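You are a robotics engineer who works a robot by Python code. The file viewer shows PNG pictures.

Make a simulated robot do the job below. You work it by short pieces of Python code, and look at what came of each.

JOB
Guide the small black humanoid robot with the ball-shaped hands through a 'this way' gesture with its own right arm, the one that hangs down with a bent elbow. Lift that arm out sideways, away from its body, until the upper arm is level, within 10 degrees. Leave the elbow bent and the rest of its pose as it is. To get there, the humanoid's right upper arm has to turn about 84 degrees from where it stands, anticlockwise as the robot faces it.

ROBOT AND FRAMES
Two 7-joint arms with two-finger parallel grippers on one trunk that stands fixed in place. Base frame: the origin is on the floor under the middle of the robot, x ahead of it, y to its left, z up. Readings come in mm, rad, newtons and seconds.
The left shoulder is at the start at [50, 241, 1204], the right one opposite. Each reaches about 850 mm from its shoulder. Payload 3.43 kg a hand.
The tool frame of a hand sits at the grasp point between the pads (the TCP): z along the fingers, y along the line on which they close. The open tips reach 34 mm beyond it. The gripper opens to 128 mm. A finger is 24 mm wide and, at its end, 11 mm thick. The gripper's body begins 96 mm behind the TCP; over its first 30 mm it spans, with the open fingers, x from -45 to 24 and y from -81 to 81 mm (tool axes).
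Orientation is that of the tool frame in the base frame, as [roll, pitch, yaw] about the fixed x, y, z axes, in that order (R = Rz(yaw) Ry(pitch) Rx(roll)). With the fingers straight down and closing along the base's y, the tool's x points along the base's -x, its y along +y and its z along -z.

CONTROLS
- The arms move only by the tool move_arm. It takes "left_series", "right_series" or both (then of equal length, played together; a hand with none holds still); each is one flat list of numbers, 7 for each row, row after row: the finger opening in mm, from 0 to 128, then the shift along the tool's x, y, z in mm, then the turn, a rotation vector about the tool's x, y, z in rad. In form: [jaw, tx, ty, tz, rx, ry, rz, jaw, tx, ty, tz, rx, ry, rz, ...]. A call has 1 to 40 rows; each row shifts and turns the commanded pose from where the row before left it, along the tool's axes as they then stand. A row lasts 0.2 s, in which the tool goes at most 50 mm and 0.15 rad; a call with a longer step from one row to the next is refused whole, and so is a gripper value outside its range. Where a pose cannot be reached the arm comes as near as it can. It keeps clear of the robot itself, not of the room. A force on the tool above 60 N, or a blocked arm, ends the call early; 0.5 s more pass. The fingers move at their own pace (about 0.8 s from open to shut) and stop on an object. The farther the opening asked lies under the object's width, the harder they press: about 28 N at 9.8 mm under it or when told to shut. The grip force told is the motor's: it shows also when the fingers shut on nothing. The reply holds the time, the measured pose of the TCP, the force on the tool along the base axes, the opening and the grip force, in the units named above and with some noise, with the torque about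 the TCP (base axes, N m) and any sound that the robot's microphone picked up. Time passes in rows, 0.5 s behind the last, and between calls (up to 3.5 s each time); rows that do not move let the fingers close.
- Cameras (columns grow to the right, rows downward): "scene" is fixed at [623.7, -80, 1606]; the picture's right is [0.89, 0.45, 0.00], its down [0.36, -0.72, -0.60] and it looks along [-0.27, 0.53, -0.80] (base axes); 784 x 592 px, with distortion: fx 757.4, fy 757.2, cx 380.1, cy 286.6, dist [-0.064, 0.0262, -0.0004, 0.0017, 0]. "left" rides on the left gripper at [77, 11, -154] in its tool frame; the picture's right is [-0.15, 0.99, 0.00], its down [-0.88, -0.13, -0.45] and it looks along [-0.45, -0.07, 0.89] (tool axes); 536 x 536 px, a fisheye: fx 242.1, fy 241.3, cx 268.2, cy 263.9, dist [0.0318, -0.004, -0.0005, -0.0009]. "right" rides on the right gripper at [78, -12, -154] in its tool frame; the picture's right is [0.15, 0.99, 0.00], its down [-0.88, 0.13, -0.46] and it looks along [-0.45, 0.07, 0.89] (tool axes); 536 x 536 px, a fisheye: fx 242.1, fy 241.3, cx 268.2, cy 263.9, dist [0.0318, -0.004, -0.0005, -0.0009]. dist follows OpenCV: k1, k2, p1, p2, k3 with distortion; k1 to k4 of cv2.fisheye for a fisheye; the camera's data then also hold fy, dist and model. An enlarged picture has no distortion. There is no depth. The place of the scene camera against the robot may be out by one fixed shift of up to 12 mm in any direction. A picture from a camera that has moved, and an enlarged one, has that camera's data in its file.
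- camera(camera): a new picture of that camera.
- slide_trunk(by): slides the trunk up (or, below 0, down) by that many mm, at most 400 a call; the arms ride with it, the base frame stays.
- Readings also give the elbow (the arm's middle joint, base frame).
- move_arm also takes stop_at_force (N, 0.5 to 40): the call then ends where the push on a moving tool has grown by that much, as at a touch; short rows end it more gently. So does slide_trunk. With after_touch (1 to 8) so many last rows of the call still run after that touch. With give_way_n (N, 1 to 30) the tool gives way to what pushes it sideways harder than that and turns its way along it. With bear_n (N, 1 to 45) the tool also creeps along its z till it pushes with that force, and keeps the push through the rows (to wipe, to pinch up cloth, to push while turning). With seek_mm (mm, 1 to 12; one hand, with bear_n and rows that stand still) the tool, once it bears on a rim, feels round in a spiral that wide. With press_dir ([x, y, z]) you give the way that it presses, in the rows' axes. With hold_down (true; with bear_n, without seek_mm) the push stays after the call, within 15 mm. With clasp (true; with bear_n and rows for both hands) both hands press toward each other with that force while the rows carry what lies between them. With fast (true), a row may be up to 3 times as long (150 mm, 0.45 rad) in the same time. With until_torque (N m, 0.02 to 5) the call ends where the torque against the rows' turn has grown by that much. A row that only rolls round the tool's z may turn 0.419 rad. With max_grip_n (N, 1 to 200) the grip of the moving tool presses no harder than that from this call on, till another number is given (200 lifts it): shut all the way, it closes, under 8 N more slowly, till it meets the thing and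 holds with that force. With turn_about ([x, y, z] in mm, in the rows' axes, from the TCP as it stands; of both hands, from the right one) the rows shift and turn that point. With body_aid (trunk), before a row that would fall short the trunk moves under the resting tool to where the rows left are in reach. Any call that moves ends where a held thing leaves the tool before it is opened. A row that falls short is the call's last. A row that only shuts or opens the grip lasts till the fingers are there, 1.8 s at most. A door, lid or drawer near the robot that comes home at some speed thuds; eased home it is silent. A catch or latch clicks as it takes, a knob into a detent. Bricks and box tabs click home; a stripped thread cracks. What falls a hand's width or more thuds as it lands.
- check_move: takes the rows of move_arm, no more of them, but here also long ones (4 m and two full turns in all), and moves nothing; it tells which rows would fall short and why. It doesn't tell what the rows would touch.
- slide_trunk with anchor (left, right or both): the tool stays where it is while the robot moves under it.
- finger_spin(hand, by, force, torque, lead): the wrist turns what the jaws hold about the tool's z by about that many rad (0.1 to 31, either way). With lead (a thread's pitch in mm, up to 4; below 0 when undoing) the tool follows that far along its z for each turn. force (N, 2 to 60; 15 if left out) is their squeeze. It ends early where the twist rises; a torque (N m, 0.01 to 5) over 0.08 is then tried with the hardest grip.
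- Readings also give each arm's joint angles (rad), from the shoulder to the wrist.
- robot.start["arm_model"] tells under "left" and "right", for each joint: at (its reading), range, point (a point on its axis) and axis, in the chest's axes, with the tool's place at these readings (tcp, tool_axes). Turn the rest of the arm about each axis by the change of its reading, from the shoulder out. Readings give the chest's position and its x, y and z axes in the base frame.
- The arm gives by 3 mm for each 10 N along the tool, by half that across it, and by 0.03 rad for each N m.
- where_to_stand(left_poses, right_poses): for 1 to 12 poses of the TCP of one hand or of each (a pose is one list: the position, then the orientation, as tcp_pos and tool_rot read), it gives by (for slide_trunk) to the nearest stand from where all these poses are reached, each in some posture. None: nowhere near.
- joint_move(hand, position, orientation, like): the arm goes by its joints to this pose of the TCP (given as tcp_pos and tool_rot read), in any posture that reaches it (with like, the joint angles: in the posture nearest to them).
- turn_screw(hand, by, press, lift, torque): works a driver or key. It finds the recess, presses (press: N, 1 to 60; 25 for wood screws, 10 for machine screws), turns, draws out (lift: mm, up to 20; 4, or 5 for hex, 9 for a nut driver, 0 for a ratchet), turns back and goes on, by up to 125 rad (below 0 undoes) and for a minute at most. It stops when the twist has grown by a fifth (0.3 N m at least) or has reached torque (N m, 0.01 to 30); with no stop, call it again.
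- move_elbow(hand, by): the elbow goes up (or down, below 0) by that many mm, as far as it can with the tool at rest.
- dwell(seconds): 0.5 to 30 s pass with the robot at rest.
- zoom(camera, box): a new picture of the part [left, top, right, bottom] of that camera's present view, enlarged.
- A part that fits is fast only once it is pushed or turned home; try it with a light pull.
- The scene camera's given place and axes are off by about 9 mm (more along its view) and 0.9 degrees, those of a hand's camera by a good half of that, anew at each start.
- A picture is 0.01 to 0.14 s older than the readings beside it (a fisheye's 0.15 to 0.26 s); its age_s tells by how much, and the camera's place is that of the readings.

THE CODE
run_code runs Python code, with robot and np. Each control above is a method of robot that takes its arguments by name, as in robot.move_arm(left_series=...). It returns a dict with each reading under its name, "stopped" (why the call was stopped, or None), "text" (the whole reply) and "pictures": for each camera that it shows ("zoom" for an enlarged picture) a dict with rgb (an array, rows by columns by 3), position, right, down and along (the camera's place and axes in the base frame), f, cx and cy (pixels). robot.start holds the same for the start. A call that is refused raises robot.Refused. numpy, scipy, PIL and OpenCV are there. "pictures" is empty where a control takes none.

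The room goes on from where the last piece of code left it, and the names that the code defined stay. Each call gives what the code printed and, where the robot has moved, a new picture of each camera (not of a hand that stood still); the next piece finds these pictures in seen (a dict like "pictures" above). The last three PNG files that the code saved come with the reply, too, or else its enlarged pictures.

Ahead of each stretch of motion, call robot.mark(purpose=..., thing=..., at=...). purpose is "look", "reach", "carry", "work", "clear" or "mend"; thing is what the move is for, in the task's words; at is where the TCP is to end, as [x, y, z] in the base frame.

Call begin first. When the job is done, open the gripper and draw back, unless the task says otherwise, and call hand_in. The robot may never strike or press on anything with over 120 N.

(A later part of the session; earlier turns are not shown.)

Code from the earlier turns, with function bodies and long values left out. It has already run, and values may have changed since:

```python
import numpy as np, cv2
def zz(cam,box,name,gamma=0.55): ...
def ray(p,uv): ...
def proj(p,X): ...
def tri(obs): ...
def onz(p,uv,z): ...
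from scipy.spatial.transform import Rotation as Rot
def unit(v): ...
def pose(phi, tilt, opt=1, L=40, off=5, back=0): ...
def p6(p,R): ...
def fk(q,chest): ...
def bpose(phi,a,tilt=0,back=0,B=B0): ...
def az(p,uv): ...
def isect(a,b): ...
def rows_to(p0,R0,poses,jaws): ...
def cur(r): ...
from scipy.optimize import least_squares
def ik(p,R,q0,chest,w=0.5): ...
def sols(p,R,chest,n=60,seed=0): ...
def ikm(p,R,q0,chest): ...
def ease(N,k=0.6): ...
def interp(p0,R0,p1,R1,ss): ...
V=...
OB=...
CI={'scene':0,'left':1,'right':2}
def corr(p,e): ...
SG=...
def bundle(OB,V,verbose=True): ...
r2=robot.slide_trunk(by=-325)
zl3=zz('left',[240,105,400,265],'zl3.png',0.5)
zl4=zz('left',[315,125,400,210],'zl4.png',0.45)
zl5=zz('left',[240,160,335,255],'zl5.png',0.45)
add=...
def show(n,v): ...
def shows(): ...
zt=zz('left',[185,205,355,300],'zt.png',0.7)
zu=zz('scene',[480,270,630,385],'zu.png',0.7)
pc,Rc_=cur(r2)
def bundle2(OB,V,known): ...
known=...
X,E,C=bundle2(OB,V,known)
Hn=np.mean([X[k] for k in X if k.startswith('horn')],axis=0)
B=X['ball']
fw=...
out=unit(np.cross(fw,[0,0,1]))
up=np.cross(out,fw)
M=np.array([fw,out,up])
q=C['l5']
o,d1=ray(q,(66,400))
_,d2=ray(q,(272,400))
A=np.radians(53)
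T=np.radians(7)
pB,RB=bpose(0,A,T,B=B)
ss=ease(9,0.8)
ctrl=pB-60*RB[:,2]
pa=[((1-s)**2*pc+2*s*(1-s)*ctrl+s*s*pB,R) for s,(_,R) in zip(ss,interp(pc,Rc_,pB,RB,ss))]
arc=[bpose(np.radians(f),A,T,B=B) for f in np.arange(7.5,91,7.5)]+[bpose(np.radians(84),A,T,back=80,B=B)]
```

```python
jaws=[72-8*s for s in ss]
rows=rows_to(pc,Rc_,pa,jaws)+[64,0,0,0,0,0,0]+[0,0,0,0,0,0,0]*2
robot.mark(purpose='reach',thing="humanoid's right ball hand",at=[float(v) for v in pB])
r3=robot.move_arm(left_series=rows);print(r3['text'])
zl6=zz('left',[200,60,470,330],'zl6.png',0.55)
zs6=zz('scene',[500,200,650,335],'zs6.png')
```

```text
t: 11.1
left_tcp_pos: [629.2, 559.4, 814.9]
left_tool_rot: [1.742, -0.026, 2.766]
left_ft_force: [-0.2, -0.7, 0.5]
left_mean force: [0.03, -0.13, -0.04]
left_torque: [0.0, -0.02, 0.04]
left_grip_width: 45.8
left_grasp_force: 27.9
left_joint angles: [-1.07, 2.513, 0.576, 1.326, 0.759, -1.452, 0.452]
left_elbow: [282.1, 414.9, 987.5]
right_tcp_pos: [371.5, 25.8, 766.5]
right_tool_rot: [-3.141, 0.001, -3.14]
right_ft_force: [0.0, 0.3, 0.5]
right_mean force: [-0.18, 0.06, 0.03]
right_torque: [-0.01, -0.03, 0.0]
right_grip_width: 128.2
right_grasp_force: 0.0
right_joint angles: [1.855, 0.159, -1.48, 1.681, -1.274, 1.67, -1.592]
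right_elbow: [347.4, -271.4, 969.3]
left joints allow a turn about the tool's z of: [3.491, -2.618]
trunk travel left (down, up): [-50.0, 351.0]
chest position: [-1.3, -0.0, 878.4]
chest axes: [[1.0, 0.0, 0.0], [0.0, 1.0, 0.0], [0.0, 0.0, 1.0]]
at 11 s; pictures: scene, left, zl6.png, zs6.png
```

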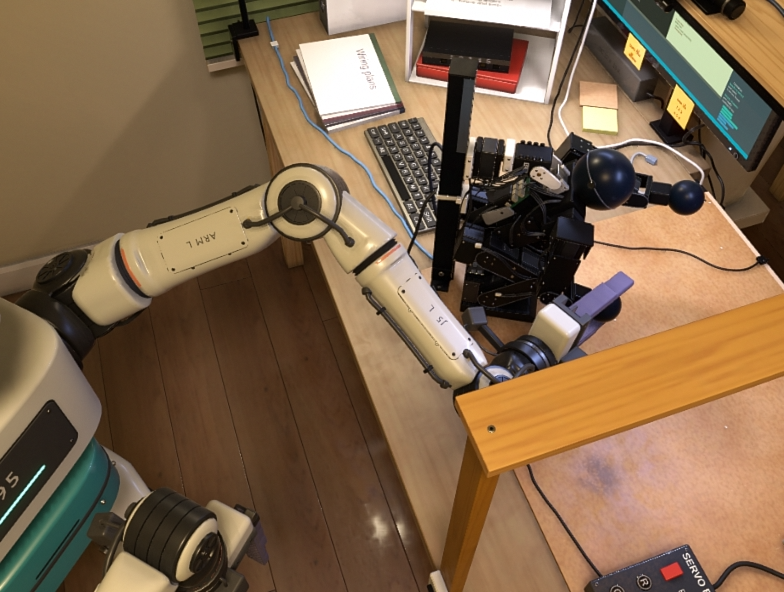

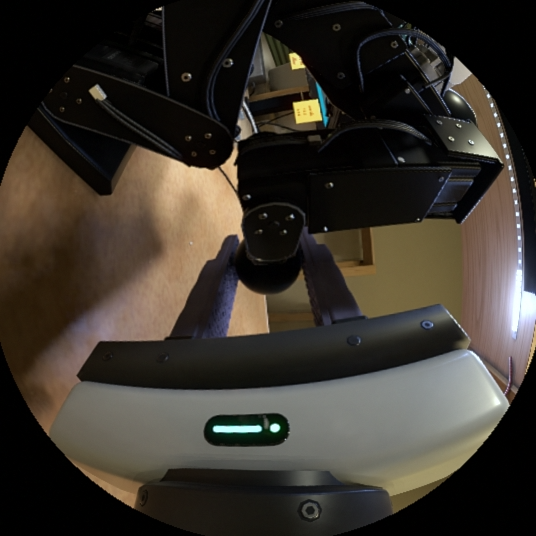

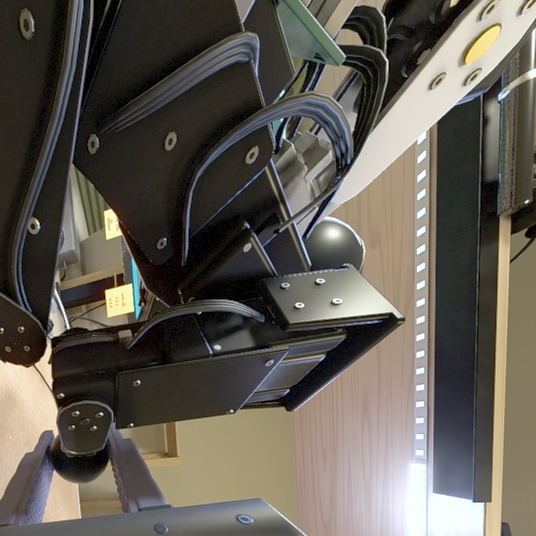

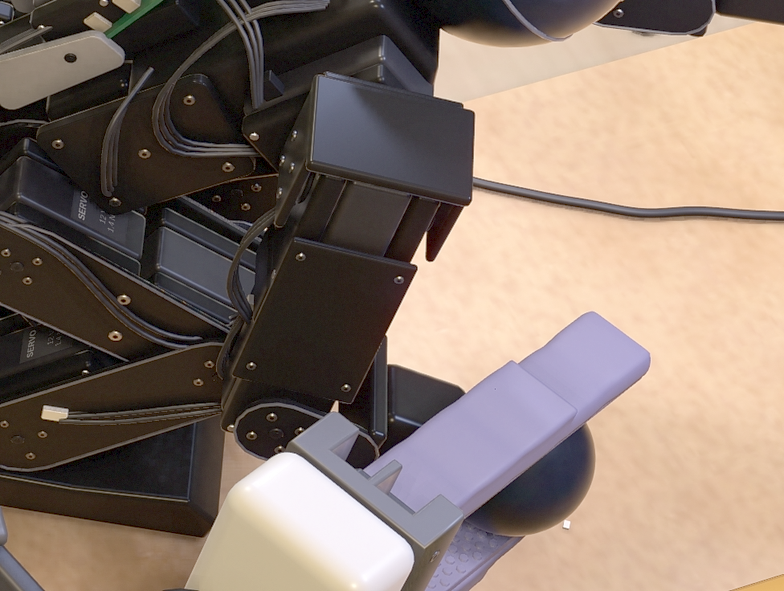

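```python
def arcpose(deg): return bpose(np.radians(deg),A,T,B=B)
angs=[35*s for s in ease(11,0.7)]
rows=rows_to(pB,RB,[arcpose(a) for a in angs],[0]*len(angs))
robot.mark(purpose='work',thing="humanoid's right arm, lifted out sideways",at=[float(v) for v in arcpose(35)[0]])
r4=robot.move_arm(left_series=rows,stop_at_force=25);print(r4['text']);print(arcpose(35)[0],Rot.from_matrix(arcpose(35)[1]).as_euler('xyz'))
zl7=zz('left',[200,60,470,330],'zl7.png',0.55)
zs7=zz('scene',[500,200,650,335],'zs7.png')
```

```text
t: 14.2
left_tcp_pos: [645.9, 510.2, 836.9]
left_tool_rot: [2.253, 0.302, 2.915]
left_ft_force: [-0.1, 1.1, -0.6]
left_torque: [0.15, 0.09, -0.03]
left_grip_width: 45.8
left_grasp_force: 27.8
left_joint angles: [-1.005, 2.478, 0.86, 1.173, 1.171, -1.388, 0.386]
left_elbow: [271.1, 417.0, 1002.8]
right_tcp_pos: [371.5, 25.8, 766.5]
right_tool_rot: [-3.141, 0.001, -3.14]
right_ft_force: [0.0, -0.1, 0.5]
right_torque: [0.02, 0.02, 0.02]
right_grip_width: 128.2
right_grasp_force: 0.2
right_joint angles: [1.855, 0.159, -1.48, 1.681, -1.274, 1.67, -1.592]
right_elbow: [347.4, -271.4, 969.3]
left joints allow a turn about the tool's z of: [3.316, -2.618]
trunk travel left (down, up): [-50.0, 351.0]
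chest position: [-1.3, 0.1, 878.4]
chest axes: [[1.0, 0.0, 0.0], [0.0, 1.0, -0.0001], [0.0, 0.0001, 1.0]]
[645.366 509.602 838.068] [2.258 0.304 2.92 ]
at 14 s; pictures: scene, left, zl7.png, zs7.png
```

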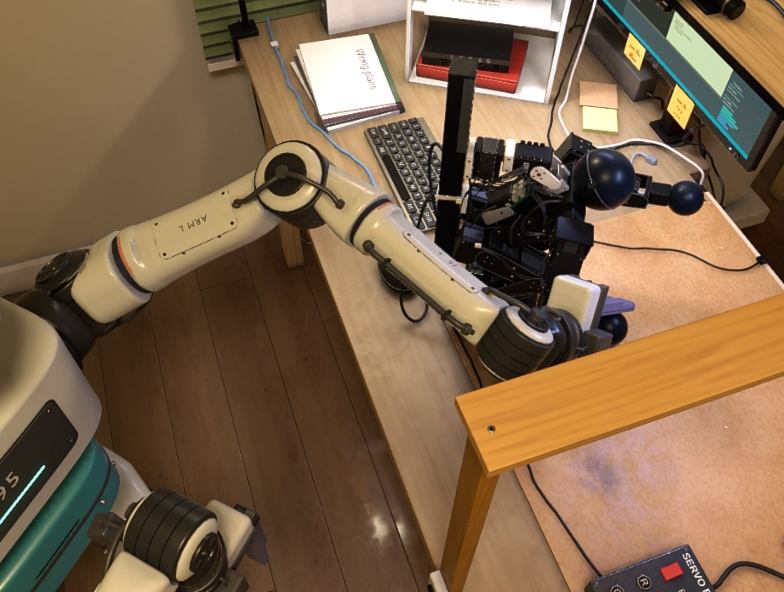

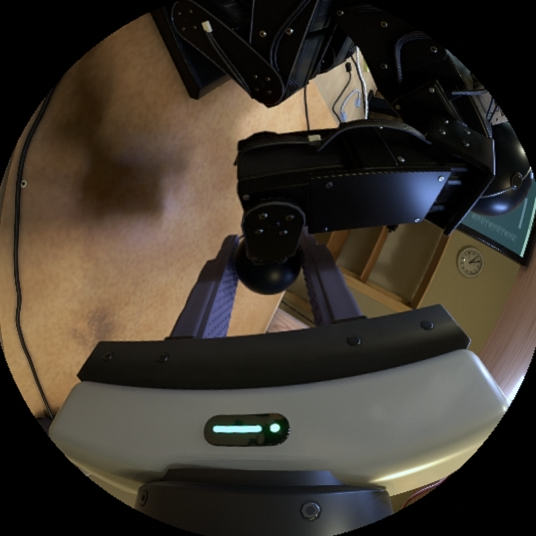

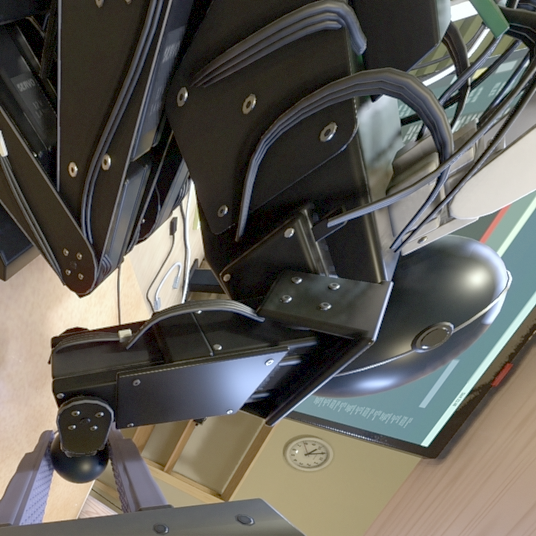

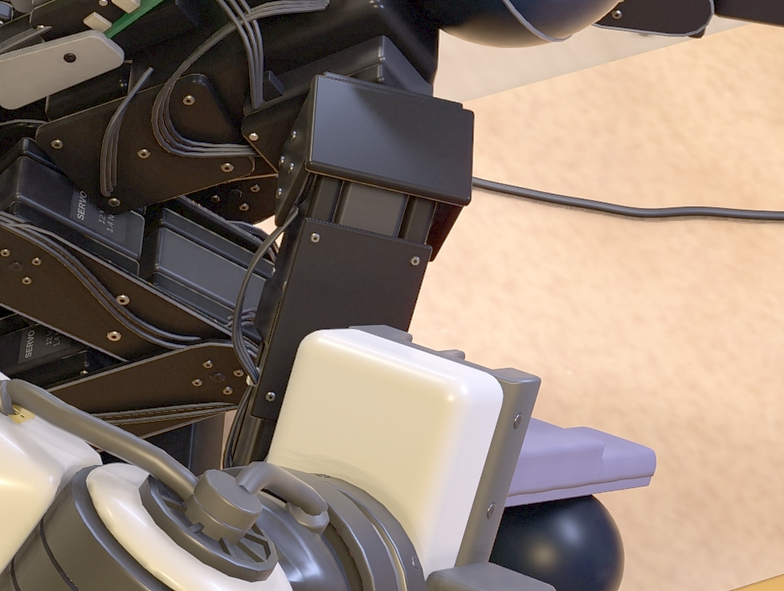

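```python
angs=[35+(84.5-35)*s for s in ease(15,0.7)]
rows=rows_to(*arcpose(35),[arcpose(a) for a in angs],[0]*len(angs))
robot.mark(purpose='work',thing="humanoid's right arm, lifted out sideways",at=[float(v) for v in arcpose(84.5)[0]])
r5=robot.move_arm(left_series=rows,stop_at_force=15);print(r5['text']);print(arcpose(84.5)[0],Rot.from_matrix(arcpose(84.5)[1]).as_euler('xyz'))
zl8=zz('left',[200,60,470,330],'zl8.png',0.55)
zs8=zz('scene',[500,200,650,335],'zs8.png')
```

```text
t: 18.4
left_tcp_pos: [661.6, 480.1, 911.2]
left_tool_rot: [-3.111, 0.518, -2.865]
left_ft_force: [-3.9, -0.5, -2.6]
left_torque: [0.09, -0.06, -0.19]
left_grip_width: 45.8
left_grasp_force: 27.5
left_joint angles: [-1.012, 2.468, 1.222, 0.646, 1.744, -1.407, 0.201]
left_elbow: [270.1, 419.8, 1006.6]
right_tcp_pos: [371.5, 25.8, 766.5]
right_tool_rot: [-3.141, 0.001, -3.14]
right_ft_force: [-0.1, 0.3, 0.9]
right_torque: [-0.02, 0.01, -0.01]
right_grip_width: 128.2
right_grasp_force: 0.0
right_joint angles: [1.855, 0.159, -1.48, 1.681, -1.274, 1.67, -1.592]
right_elbow: [347.4, -271.4, 969.3]
left joints allow a turn about the tool's z of: [3.142, -2.793]
trunk travel left (down, up): [-50.0, 351.0]
chest position: [-1.4, 0.1, 878.4]
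chest axes: [[1.0, 0.0, 0.0001], [0.0, 1.0, -0.0001], [-0.0001, 0.0001, 1.0]]
[662.684 480.529 909.86 ] [-3.112  0.52  -2.857]
at 18 s; pictures: scene, left, zl8.png, zs8.png
```

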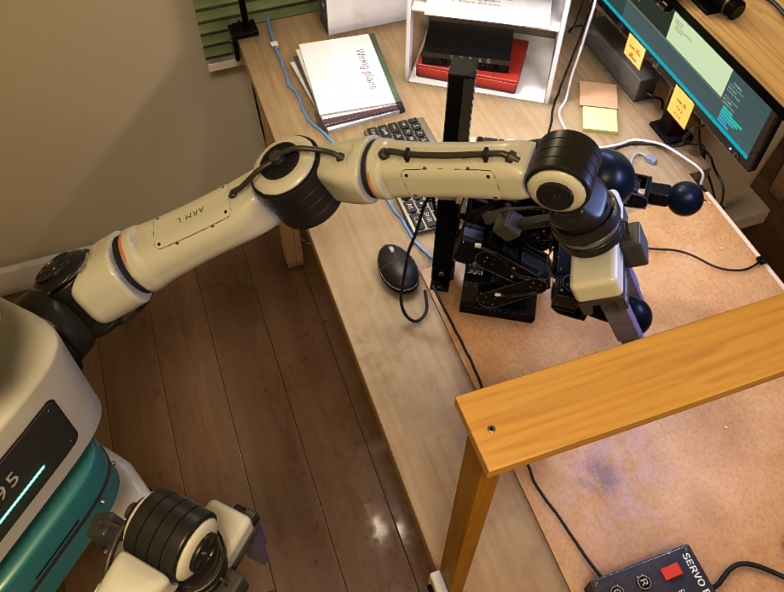

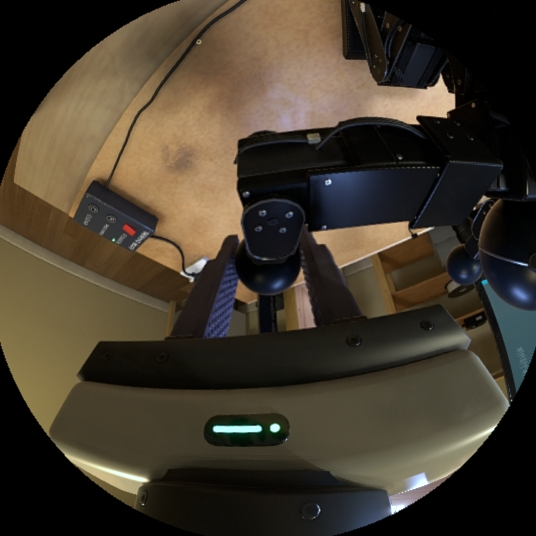

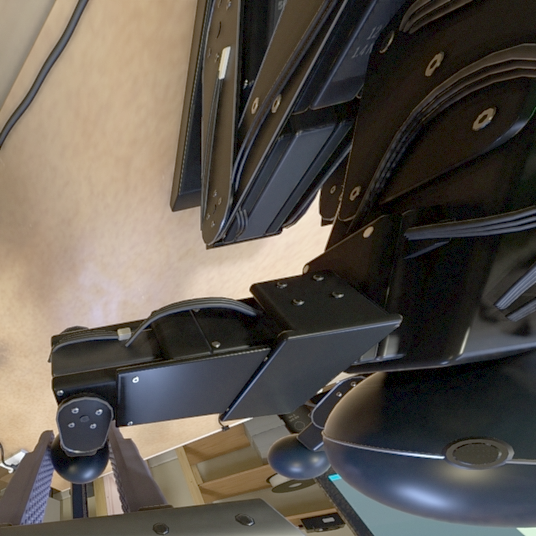

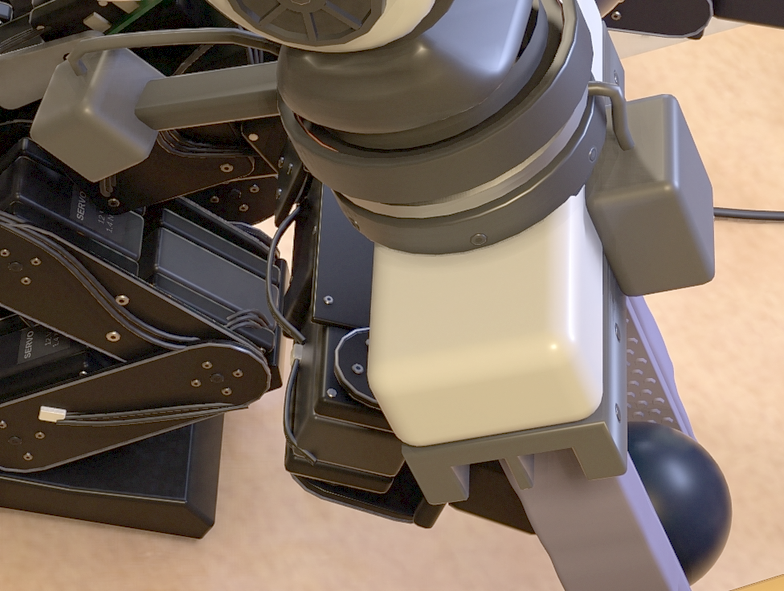

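```python
cs,cl=corr(zs8,E[0]),corr(zl8,E[1])
for k,us,ul in (('elbow',(358,369),(85,419)),('pl_lb',(328,300),(135,379))):
    Y,e=tri([(cs,us),(cl,ul)]);a=M@(X[k]-Hn);b=M@(Y-Hn)
    print(k,Y,e,a,b,'turned',np.degrees(np.arctan2(b[1],-b[2])-np.arctan2(a[1],-a[2])))
p5,R5=cur(r5)
pe,Re=arcpose(84.5)
# retreat: straight back along the fingers, then on up
ssr=ease(9,0.7)
ret=[(pe-105*s*Re[:,2],Re) for s in ssr]
print(ret[-1][0],robot.check_move(left_series=rows_to(pe,Re,ret,[80]*len(ret)))['text'])
```

```text
elbow [584.44  473.859 941.916] [3.9, 3.9] [ 24.61   32.162 -80.526] [20.619 80.645 22.948] turned 84.11199082335686
pl_lb [568.585 493.886 936.288] [1.4, 1.4] [  9.593  26.282 -59.624] [11.373 57.154 16.108] turned 81.95224143533127
[ 611.751  468.923 1000.943] every row is in reach
at 18 s; pictures: scene
```

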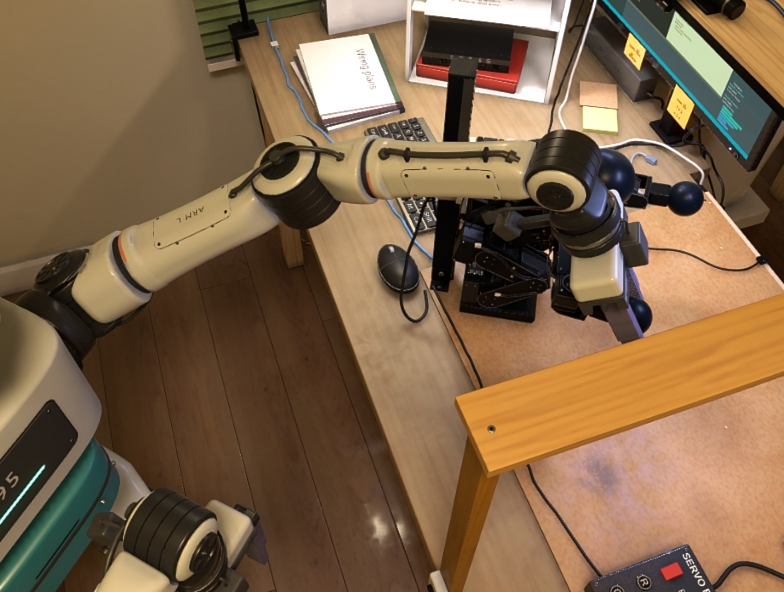

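```python
robot.mark(purpose='clear',thing="humanoid's right ball hand",at=[float(v) for v in ret[-1][0]])
r6=robot.move_arm(left_series=[80,0,0,0,0,0,0]);print(r6['text'])
zl9=zz('left',[200,60,470,330],'zl9.png',0.55)
```

```text
t: 19.8
left_tcp_pos: [661.7, 480.0, 911.3]
left_tool_rot: [-3.111, 0.518, -2.863]
left_ft_force: [-0.4, -0.8, -0.2]
left_mean force: [-0.44, 0.26, -0.26]
left_torque: [-0.02, 0.0, 0.0]
left_grip_width: 79.9
left_grasp_force: 0.0
left_joint angles: [-1.012, 2.466, 1.222, 0.646, 1.744, -1.407, 0.201]
left_elbow: [270.1, 419.8, 1006.6]
right_tcp_pos: [371.5, 25.8, 766.4]
right_tool_rot: [-3.141, 0.001, -3.14]
right_ft_force: [-0.8, 0.1, 0.4]
right_mean force: [0.06, -0.13, 0.34]
right_torque: [-0.01, 0.01, -0.03]
right_grip_width: 128.2
right_grasp_force: 0.0
right_joint angles: [1.855, 0.159, -1.48, 1.681, -1.276, 1.67, -1.592]
right_elbow: [347.4, -271.4, 969.3]
left joints allow a turn about the tool's z of: [3.142, -2.793]
trunk travel left (down, up): [-49.0, 352.0]
chest position: [-1.3, -0.0, 878.4]
chest axes: [[1.0, 0.0, 0.0], [0.0, 1.0, 0.0], [0.0, 0.0, 1.0]]
at 20 s; pictures: scene, left, zl9.png
```

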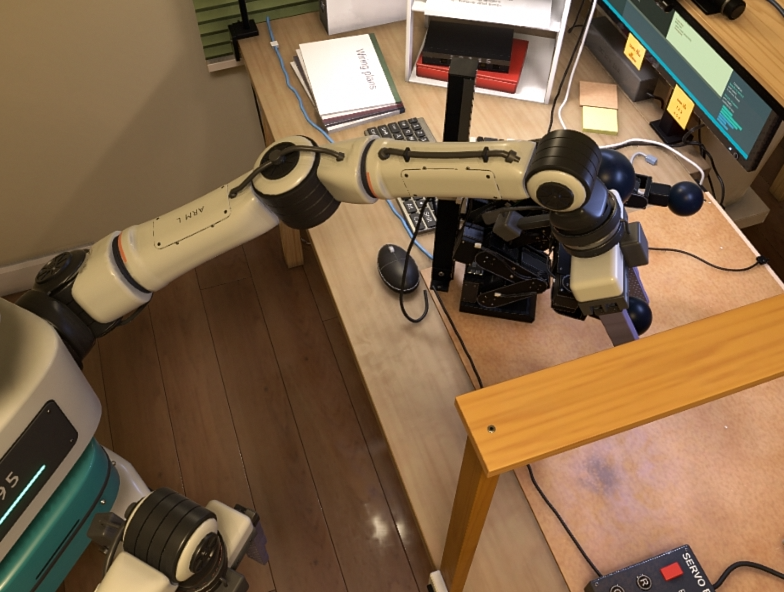

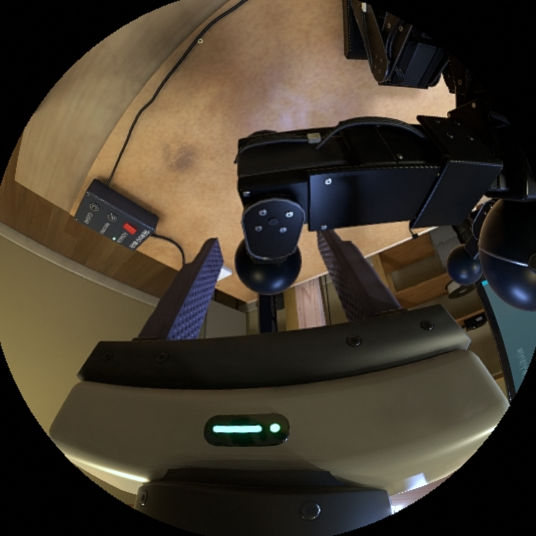

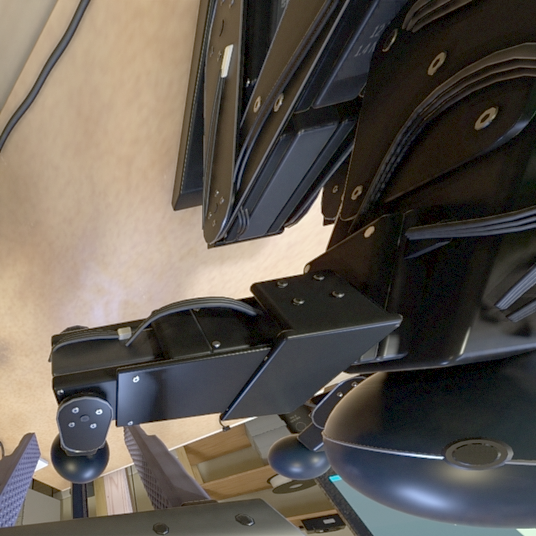

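```python
ssr=ease(11,0.7)
c1=pe-120*Re[:,2];pend=np.array([515,425,1045.])
ret=[((1-s)**2*pe+2*s*(1-s)*c1+s*s*pend,Re) for s in ssr]
jw=[80+48*np.clip((s-0.35)/0.5,0,1) for s in ssr]
rows=rows_to(pe,Re,ret,jw)
c=robot.check_move(left_series=rows)['text'];print(c)
for (p,R),j in zip(ret,jw): print(M@(p+34*R[:,2]-Hn),round(j))
if c.startswith('every row'):
    robot.mark(purpose='clear',thing="humanoid's right ball hand",at=[float(v) for v in pend])
    r7=robot.move_arm(left_series=rows);print(r7['text'])
    zs10=zz('scene',[520,205,670,340],'zs10.png')
    zs11=zz('scene',[420,110,720,340],'zs11.png',1.0)
    zl10=zz('left',[230,190,400,340],'zl10.png',0.55)
```

```text
every row is in reach
[115.698  95.321 -18.515] 80
[105.486  95.182  -6.163] 80
[91.305 95.289  9.329] 80
[73.635 95.865 26.184] 80
[53.278 97.07  42.608] 88
[31.353 98.941 57.124] 100
[  9.256 101.358  68.81 ] 112
[-11.459 104.057  77.369] 123
[-29.245 106.678  83.043] 128
[-42.758 108.841  86.4  ] 128
[-51.046 110.237  88.074] 128
t: 22.4
left_tcp_pos: [514.0, 426.4, 1045.7]
left_tool_rot: [-3.113, 0.52, -2.854]
left_ft_force: [-0.4, -0.2, 0.4]
left_torque: [0.0, -0.01, -0.02]
left_grip_width: 128.2
left_grasp_force: 0.0
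left_joint angles: [-0.553, 2.299, 1.208, 1.154, 1.752, -1.758, 0.503]
left_elbow: [174.1, 461.7, 1061.5]
right_tcp_pos: [371.5, 25.7, 766.5]
right_tool_rot: [-3.141, 0.001, -3.14]
right_ft_force: [0.3, 0.1, 0.3]
right_torque: [0.01, -0.04, 0.03]
right_grip_width: 128.2
right_grasp_force: 0.1
right_joint angles: [1.855, 0.159, -1.48, 1.681, -1.274, 1.67, -1.592]
right_elbow: [347.4, -271.4, 969.3]
left joints allow a turn about the tool's z of: [3.491, -2.443]
trunk travel left (down, up): [-49.0, 352.0]
chest position: [-1.4, -0.0, 878.4]
chest axes: [[1.0, 0.0, 0.0002], [0.0, 1.0, 0.0001], [-0.0002, -0.0001, 1.0]]
at 22 s; pictures: scene, left, zs10.png, zs11.png, zl10.png
```

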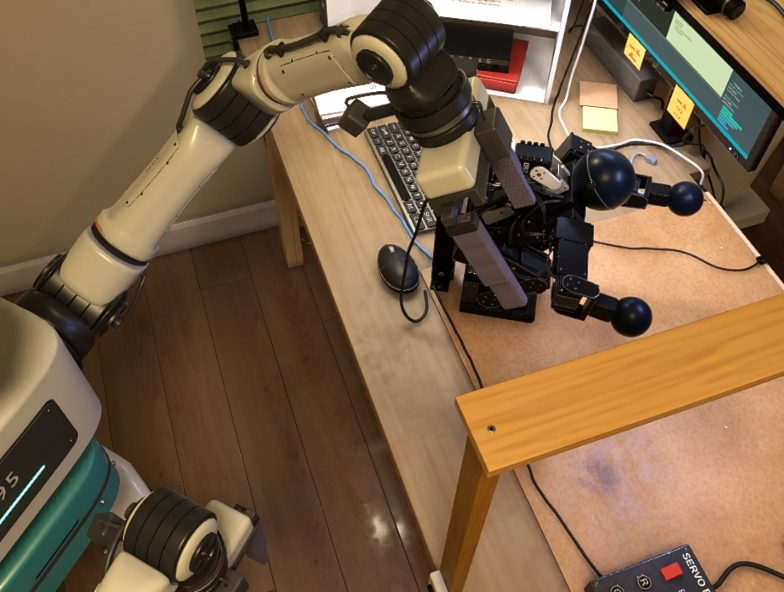

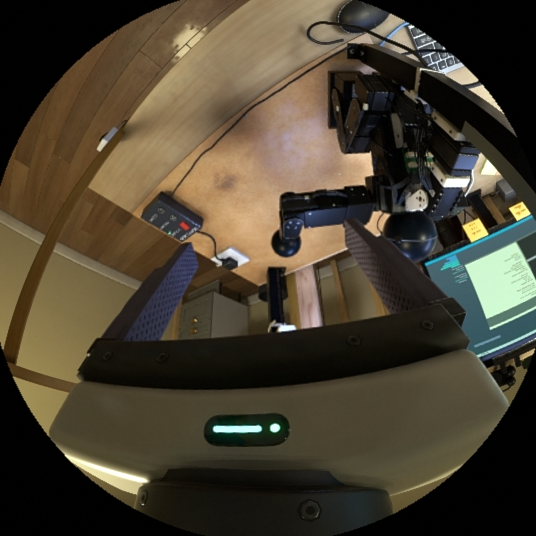

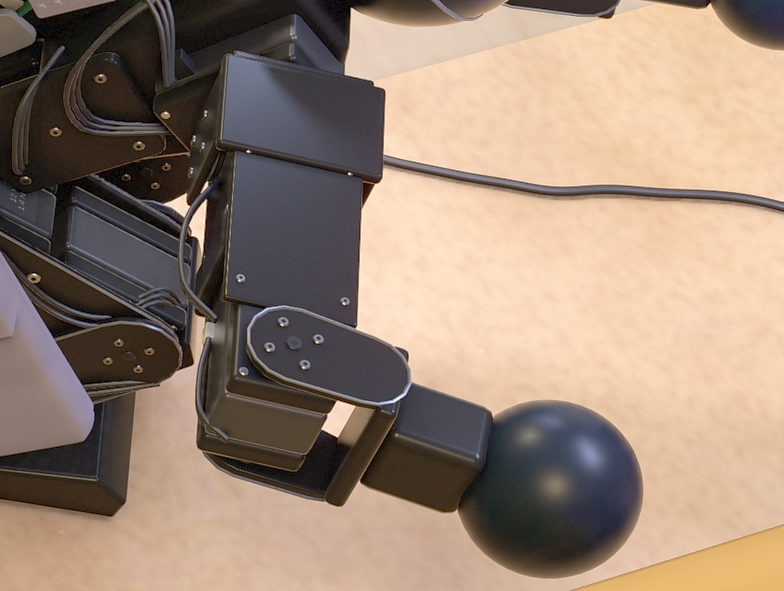

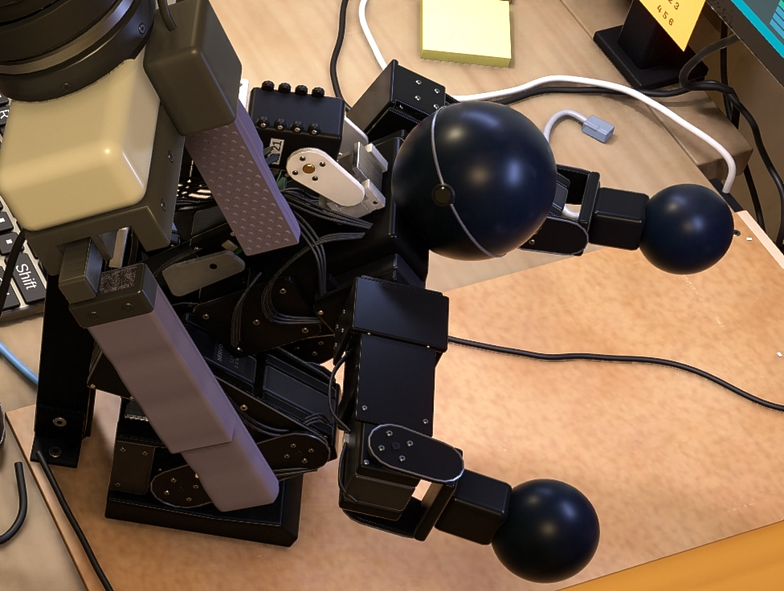

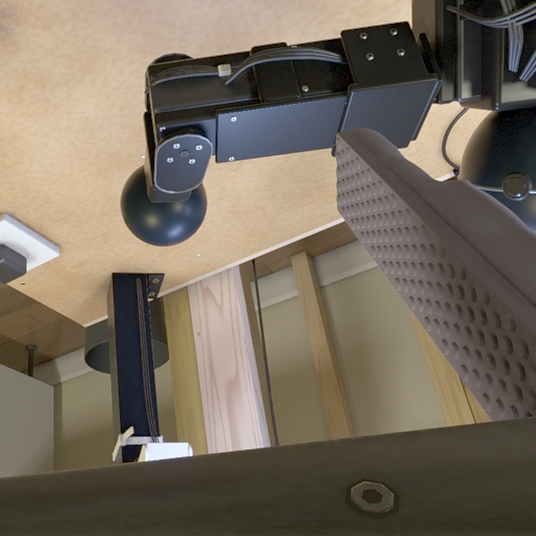

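```python
cs,cl=corr(zs10,E[0]),corr(zl10,E[1])
Y={}
for k,us,ul in (('elbow',(294,344),(184,153)),('pl_lb',(240,278),(233,120)),('pl_lf',(344,301),(231,158)),('ball',(551,489),(164,204))):
    Y[k],e=tri([(cs,us),(cl,ul)]);a=M@(X[k]-Hn);b=M@(Y[k]-Hn)
    print(k,Y[k],e,a,b,'turned',round(np.degrees(np.arctan2(b[1],-b[2])-np.arctan2(a[1],-a[2])),1))
for nm,Z in (('before',X),('after',Y)):
    rad=lambda k:np.hypot(*(M@(Z[k]-Hn))[1:])
    ue=np.sqrt(rad('elbow')**2-22.5**2)
    print(nm,'elbow bend',np.degrees(np.arctan2((Z['ball']-Z['elbow'])@fw,rad('ball')-ue)))
b=M@(Y['ball']-Hn);print('upper arm slope',np.degrees(np.arctan2(b[2],b[1])))
```

```text
elbow [587.873 473.578 939.68 ] [1.0, 1.0] [ 24.61   32.162 -80.526] [24.112 81.82  21.135] turned 82.7
pl_lb [568.034 490.296 937.667] [0.6, 0.6] [  9.593  26.282 -59.624] [ 9.737 60.473 17.291] turned 82.2
pl_lf [595.063 497.638 934.302] [1.0, 1.0] [ 38.313  25.91  -59.713] [37.945 60.497 17.461] turned 82.6
ball [662.162 481.698 909.391] [1.6, 1.6] [101.272   9.901 -94.269] [101.135  93.519   0.33 ] turned 84.2
before elbow bend 81.80046471740071
after elbow bend 81.09754576602026
upper arm slope 0.2024542935895841
at 22 s; pictures: none, as the robot has not moved
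```

Request:
hand_in()

```text
Handed in.
```

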